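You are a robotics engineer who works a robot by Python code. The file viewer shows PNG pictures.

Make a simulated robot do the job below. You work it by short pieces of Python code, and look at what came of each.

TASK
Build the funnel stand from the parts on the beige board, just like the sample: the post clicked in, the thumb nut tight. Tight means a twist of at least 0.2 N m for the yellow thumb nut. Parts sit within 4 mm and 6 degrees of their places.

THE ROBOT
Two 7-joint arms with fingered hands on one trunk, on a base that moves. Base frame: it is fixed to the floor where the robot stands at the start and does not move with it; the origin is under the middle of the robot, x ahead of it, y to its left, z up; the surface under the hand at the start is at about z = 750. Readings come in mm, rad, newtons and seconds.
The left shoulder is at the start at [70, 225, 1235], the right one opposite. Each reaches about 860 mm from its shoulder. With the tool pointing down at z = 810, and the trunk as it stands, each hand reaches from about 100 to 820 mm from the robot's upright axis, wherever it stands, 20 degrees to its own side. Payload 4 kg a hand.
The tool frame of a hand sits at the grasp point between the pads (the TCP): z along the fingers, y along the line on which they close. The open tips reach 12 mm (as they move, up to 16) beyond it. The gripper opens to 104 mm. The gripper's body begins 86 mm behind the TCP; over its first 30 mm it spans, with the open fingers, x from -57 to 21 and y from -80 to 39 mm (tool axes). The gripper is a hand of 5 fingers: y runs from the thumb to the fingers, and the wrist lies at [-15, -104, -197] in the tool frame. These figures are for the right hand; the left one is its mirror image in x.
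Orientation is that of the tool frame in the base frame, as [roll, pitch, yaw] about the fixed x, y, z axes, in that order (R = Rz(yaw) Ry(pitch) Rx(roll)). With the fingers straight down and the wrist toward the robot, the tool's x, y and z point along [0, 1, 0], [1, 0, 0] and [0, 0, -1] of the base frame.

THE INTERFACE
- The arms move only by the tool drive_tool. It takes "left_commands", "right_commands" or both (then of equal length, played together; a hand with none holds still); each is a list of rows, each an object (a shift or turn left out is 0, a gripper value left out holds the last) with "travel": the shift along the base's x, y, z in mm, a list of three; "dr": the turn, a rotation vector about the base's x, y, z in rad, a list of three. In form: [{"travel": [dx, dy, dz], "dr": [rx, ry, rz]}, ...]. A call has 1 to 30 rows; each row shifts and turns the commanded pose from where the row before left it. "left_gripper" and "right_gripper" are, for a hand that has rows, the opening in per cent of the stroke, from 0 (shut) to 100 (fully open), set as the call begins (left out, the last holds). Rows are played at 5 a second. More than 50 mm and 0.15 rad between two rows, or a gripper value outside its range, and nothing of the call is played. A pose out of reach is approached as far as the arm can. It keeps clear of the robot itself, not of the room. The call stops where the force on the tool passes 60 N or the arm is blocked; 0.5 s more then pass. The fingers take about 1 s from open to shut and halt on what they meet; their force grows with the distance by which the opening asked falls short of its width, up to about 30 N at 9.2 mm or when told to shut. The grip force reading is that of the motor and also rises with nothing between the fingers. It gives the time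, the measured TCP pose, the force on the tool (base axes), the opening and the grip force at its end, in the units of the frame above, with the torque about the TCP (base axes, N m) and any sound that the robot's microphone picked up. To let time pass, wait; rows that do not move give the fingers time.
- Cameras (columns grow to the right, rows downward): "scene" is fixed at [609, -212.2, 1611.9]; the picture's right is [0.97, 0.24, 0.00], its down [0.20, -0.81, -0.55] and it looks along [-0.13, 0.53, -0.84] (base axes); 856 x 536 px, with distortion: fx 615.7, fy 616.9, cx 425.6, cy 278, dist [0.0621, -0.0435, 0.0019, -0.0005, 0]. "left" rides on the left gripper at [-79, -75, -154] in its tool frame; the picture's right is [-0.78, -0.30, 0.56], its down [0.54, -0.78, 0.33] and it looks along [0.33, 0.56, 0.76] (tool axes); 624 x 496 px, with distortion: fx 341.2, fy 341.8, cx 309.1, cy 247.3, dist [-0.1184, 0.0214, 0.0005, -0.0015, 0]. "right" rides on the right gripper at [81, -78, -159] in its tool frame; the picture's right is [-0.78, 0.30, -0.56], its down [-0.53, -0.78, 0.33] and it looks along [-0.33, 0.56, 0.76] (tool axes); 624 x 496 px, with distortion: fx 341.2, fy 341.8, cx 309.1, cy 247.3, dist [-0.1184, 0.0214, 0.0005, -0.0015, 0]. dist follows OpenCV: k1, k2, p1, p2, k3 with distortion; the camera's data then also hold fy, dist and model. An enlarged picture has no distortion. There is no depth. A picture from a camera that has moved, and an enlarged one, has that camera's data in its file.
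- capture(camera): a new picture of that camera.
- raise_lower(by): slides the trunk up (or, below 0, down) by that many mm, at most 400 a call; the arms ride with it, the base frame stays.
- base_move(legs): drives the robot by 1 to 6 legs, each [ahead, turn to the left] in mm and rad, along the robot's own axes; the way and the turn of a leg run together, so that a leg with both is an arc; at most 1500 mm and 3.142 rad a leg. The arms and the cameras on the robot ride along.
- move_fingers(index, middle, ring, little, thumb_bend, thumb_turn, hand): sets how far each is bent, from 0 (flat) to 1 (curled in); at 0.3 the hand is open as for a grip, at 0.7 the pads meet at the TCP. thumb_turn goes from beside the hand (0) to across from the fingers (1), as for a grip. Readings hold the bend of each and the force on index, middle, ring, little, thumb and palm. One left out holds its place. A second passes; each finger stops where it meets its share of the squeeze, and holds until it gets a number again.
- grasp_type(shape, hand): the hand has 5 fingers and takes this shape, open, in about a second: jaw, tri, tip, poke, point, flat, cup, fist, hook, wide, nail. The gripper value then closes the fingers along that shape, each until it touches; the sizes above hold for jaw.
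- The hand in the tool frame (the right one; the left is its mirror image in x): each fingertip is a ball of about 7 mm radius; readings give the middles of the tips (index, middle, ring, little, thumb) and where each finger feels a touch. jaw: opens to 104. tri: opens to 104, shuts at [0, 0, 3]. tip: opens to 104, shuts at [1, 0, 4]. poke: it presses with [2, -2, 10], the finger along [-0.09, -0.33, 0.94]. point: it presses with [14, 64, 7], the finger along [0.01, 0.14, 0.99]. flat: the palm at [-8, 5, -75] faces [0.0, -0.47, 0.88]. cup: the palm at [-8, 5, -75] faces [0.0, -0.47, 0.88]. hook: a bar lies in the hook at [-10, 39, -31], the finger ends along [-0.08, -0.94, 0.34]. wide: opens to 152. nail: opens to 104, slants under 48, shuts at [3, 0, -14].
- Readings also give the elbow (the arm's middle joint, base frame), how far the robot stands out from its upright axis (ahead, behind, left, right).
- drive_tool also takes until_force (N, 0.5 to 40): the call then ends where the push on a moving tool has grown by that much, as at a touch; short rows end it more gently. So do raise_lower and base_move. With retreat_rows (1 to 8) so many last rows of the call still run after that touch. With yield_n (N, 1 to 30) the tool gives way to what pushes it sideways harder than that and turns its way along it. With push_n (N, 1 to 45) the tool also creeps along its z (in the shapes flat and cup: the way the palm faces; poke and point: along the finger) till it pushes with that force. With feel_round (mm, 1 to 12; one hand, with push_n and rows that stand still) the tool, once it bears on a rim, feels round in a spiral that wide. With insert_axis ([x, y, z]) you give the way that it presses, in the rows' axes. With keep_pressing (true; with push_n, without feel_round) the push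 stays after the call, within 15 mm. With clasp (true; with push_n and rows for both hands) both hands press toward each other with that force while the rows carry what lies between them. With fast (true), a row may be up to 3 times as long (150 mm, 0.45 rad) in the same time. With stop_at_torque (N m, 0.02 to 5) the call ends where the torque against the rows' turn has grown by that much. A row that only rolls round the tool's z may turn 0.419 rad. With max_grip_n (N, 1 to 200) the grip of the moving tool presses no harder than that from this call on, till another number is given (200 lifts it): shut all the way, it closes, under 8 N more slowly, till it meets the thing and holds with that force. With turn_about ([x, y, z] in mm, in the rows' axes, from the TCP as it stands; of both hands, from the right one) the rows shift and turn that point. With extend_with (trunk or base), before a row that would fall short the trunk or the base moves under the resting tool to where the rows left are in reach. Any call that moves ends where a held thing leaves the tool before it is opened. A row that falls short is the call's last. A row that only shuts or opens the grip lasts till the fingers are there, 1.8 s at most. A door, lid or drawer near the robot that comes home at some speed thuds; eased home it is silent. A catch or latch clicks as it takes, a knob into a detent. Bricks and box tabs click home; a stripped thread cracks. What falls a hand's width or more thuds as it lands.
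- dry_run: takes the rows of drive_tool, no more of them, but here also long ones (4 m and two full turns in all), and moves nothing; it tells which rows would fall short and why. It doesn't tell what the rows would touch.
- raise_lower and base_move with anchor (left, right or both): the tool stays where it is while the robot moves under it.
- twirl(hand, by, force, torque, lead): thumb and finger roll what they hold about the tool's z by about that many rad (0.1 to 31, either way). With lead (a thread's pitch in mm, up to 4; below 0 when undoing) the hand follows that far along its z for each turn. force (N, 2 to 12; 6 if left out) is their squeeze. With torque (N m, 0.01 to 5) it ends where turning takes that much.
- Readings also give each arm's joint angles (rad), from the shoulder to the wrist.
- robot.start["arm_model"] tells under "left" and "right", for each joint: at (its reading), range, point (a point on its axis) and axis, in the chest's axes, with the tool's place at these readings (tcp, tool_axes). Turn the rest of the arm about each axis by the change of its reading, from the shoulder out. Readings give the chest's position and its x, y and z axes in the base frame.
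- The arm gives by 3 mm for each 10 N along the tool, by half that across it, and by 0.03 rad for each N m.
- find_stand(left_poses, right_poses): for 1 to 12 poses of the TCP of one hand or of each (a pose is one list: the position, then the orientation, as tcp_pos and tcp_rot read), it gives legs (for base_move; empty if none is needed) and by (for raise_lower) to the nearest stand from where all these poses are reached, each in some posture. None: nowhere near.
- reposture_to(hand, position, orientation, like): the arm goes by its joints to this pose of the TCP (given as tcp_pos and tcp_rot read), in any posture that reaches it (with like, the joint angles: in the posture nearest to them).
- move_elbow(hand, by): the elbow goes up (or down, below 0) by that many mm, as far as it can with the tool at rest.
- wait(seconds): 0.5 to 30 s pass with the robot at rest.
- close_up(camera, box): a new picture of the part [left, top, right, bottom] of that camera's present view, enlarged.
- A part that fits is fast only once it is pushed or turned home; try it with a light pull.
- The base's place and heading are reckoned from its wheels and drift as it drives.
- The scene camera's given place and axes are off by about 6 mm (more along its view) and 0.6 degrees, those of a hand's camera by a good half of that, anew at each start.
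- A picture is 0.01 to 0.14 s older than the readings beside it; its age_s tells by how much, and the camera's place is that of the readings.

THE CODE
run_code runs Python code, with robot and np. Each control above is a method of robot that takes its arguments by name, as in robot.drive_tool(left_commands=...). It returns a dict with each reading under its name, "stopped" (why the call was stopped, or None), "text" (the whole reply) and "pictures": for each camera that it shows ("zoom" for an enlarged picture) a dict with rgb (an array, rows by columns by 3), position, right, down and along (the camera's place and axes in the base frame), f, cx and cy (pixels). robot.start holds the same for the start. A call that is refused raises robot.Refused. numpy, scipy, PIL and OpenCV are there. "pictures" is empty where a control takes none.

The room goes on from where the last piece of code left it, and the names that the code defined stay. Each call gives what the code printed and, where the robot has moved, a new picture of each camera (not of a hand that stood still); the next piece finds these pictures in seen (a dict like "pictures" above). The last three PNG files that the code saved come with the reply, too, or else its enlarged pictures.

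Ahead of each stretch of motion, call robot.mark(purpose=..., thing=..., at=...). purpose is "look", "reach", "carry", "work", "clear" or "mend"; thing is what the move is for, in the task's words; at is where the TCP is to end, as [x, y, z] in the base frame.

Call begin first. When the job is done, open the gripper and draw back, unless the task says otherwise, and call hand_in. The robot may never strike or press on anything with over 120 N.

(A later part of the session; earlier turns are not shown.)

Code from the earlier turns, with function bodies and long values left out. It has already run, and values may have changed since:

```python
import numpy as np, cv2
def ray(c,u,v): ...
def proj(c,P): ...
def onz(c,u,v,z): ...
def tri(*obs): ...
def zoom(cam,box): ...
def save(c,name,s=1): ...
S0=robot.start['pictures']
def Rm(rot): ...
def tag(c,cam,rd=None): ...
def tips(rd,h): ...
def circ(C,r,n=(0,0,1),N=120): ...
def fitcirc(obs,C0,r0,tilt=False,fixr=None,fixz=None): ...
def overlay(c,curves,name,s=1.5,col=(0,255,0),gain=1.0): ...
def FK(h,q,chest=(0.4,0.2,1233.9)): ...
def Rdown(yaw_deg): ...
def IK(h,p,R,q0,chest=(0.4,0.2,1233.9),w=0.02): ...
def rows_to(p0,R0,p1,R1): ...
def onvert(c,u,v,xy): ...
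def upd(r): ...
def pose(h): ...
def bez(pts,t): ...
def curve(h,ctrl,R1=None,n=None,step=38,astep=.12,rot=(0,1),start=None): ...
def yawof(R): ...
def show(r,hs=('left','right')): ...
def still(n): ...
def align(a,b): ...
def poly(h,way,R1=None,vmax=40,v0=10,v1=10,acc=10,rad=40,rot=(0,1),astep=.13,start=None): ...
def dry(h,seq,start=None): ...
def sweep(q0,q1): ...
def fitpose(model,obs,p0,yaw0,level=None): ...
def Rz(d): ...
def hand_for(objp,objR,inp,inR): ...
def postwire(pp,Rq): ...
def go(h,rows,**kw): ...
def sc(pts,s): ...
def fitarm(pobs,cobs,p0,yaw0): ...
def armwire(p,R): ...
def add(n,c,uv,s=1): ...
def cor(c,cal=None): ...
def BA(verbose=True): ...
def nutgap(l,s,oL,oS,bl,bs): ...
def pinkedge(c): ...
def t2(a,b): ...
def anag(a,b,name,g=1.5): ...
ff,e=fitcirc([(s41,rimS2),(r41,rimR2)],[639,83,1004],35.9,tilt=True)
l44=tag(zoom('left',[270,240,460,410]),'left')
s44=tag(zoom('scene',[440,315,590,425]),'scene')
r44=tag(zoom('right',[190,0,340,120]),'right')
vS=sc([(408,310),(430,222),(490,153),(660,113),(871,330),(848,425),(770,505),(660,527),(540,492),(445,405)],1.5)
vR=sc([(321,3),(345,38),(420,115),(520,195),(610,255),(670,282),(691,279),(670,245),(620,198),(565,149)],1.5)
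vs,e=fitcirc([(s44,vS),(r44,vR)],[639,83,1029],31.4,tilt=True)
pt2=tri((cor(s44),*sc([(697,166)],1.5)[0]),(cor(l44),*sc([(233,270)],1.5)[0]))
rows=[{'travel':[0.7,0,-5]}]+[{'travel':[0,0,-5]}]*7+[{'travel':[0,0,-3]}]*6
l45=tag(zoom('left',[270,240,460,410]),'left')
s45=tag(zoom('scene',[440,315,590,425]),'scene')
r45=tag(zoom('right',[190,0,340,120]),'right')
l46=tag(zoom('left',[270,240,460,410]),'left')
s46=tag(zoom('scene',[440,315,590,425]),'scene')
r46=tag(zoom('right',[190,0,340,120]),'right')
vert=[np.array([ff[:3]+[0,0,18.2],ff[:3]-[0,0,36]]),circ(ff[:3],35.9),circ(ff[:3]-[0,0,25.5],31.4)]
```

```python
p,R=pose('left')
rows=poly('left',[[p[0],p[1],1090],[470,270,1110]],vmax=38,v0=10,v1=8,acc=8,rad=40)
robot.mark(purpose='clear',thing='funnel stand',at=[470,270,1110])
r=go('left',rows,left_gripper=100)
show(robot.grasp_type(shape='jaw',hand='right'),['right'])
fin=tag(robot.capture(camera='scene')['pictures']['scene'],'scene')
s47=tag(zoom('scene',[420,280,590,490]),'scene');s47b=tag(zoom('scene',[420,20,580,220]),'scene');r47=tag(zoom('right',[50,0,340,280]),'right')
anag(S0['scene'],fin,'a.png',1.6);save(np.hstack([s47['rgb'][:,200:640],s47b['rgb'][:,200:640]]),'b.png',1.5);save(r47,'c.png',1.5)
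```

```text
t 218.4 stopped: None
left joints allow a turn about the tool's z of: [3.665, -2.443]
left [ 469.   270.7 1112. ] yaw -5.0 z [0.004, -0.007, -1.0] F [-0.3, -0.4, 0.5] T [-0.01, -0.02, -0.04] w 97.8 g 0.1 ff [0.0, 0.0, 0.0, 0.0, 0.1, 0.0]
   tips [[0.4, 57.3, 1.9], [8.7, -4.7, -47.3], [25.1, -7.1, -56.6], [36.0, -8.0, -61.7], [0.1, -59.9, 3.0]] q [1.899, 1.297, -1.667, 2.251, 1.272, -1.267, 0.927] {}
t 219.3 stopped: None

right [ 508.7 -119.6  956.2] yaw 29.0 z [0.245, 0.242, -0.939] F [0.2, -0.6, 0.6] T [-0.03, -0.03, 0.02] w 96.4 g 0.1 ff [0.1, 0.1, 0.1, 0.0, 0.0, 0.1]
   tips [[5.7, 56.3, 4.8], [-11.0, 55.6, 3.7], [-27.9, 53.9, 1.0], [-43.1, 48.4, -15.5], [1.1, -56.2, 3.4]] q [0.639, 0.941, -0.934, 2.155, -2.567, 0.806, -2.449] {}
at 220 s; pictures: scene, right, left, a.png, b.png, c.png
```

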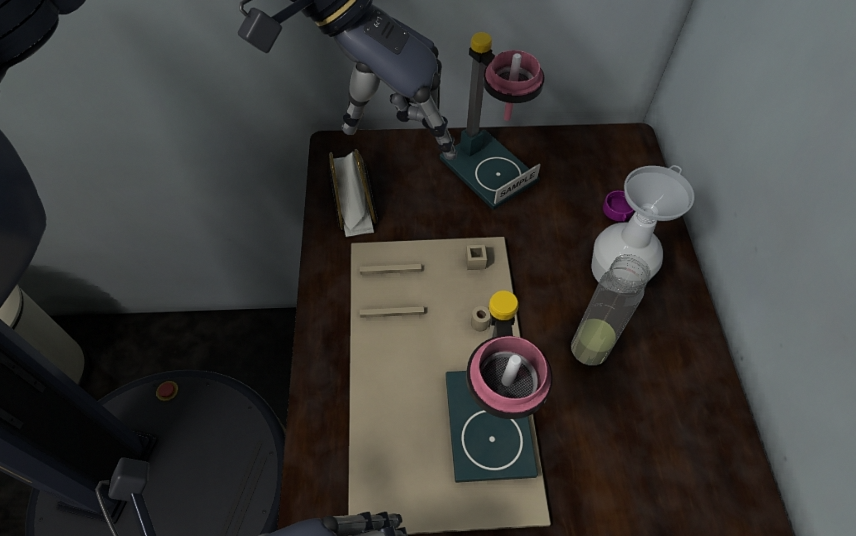

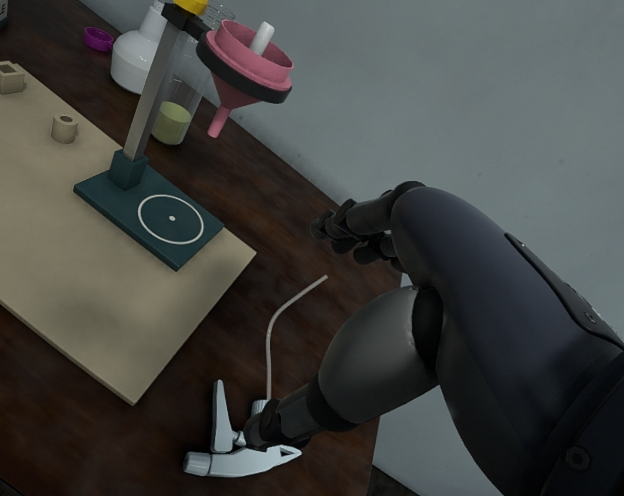

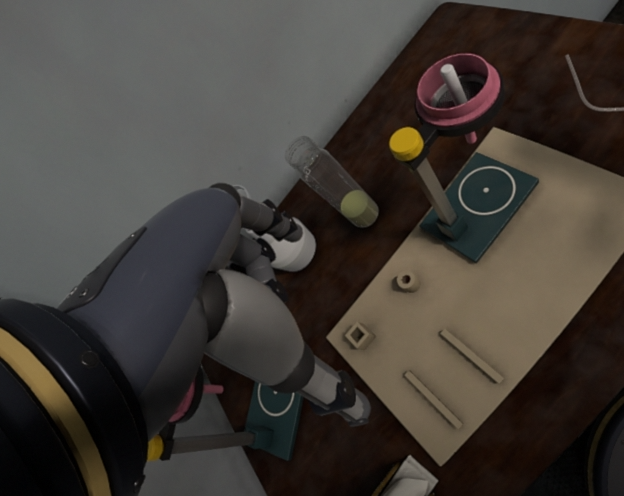

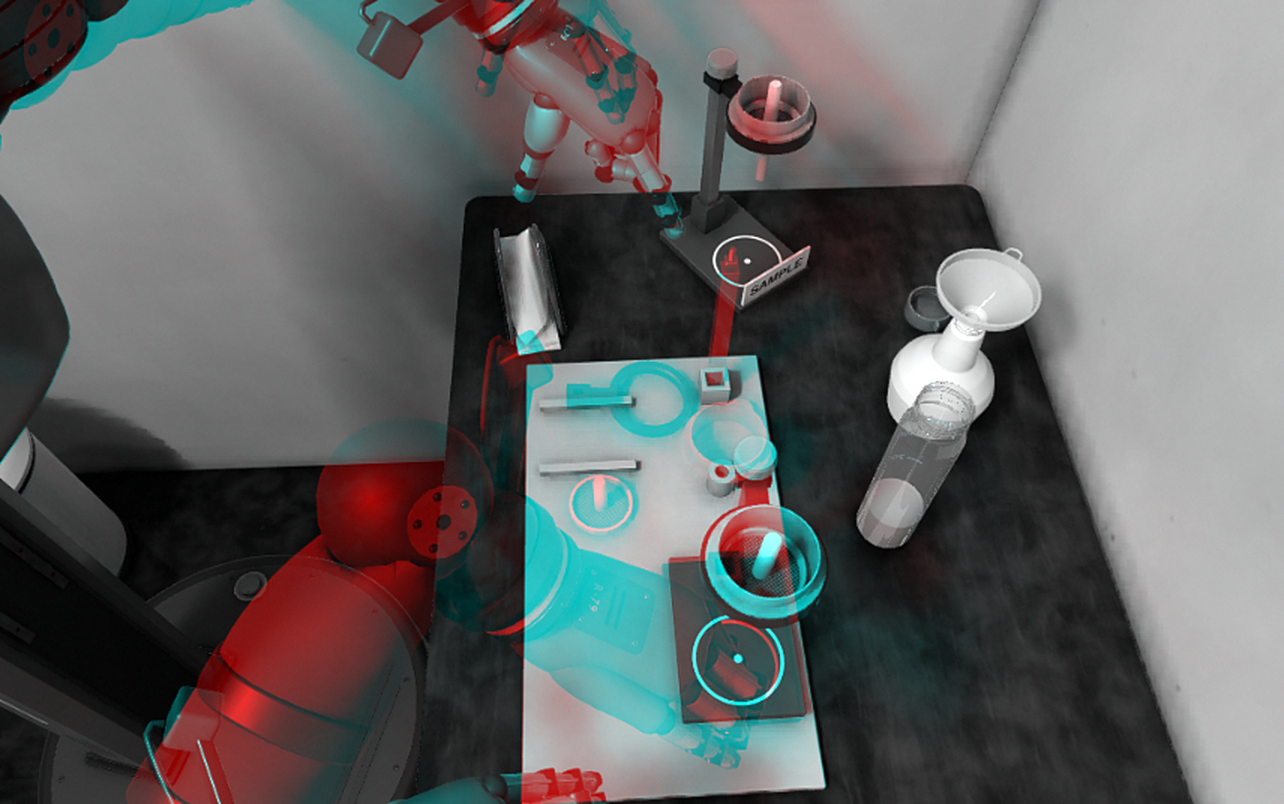

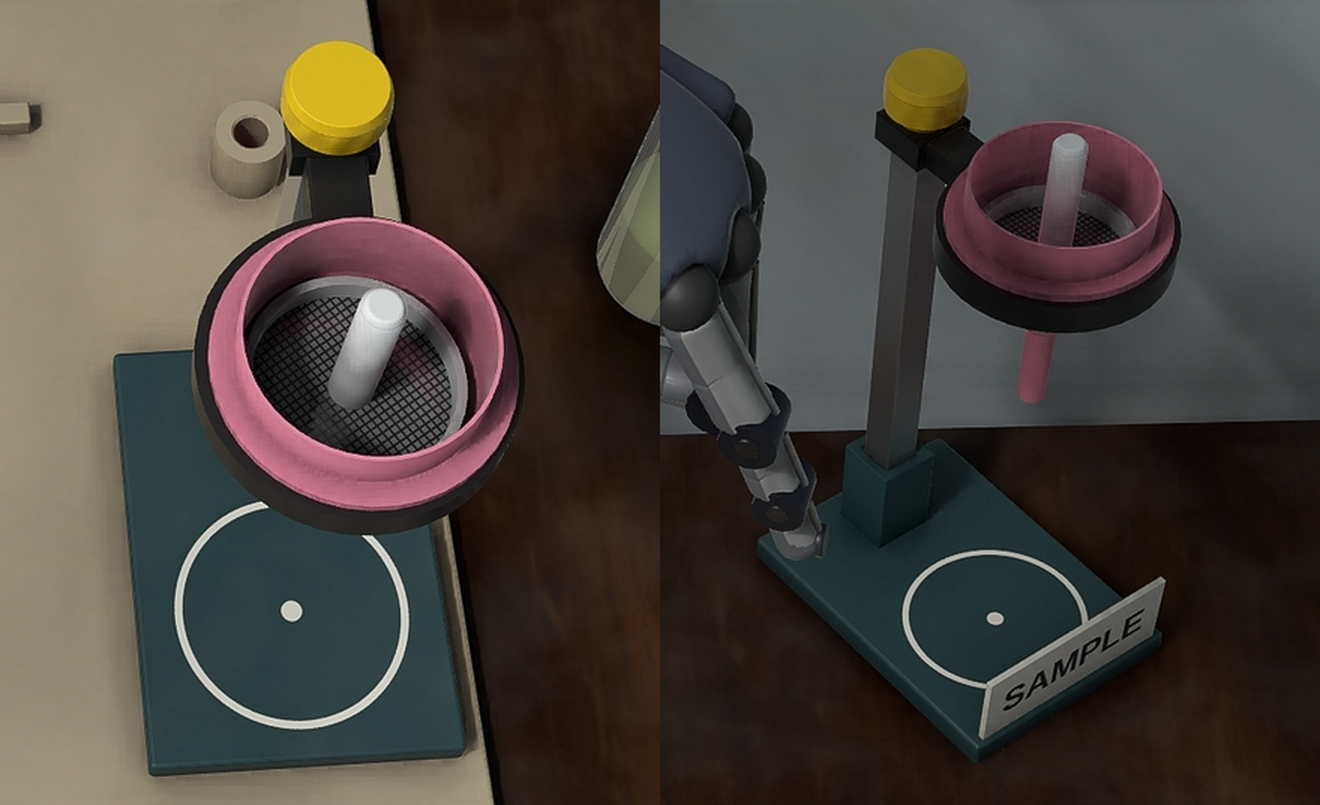

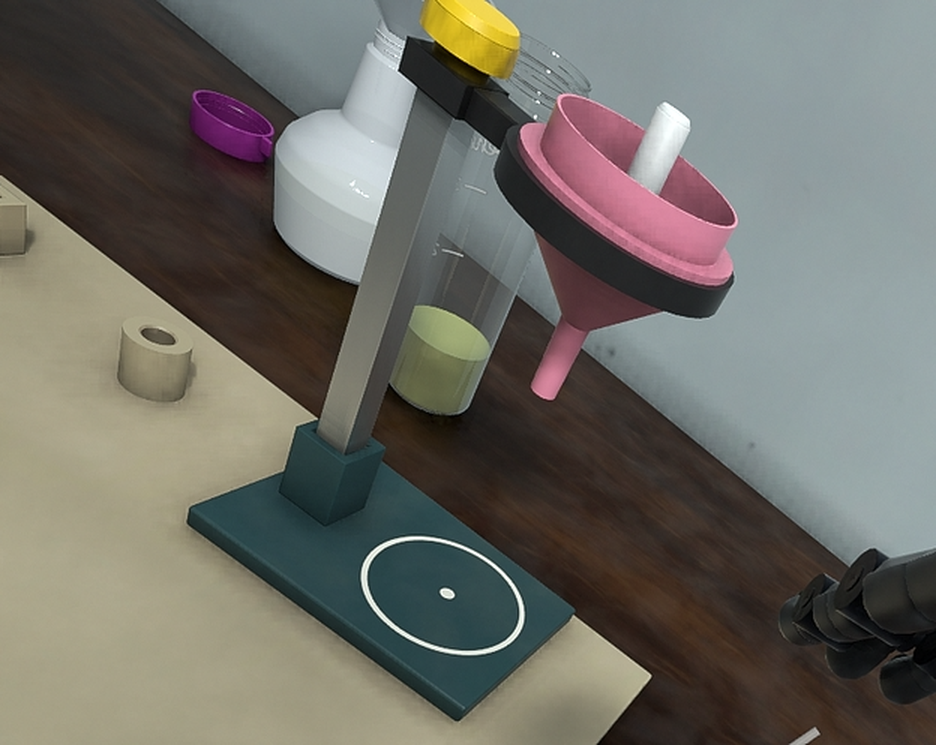

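Request:
hand_in()

```text
Handed in.
```

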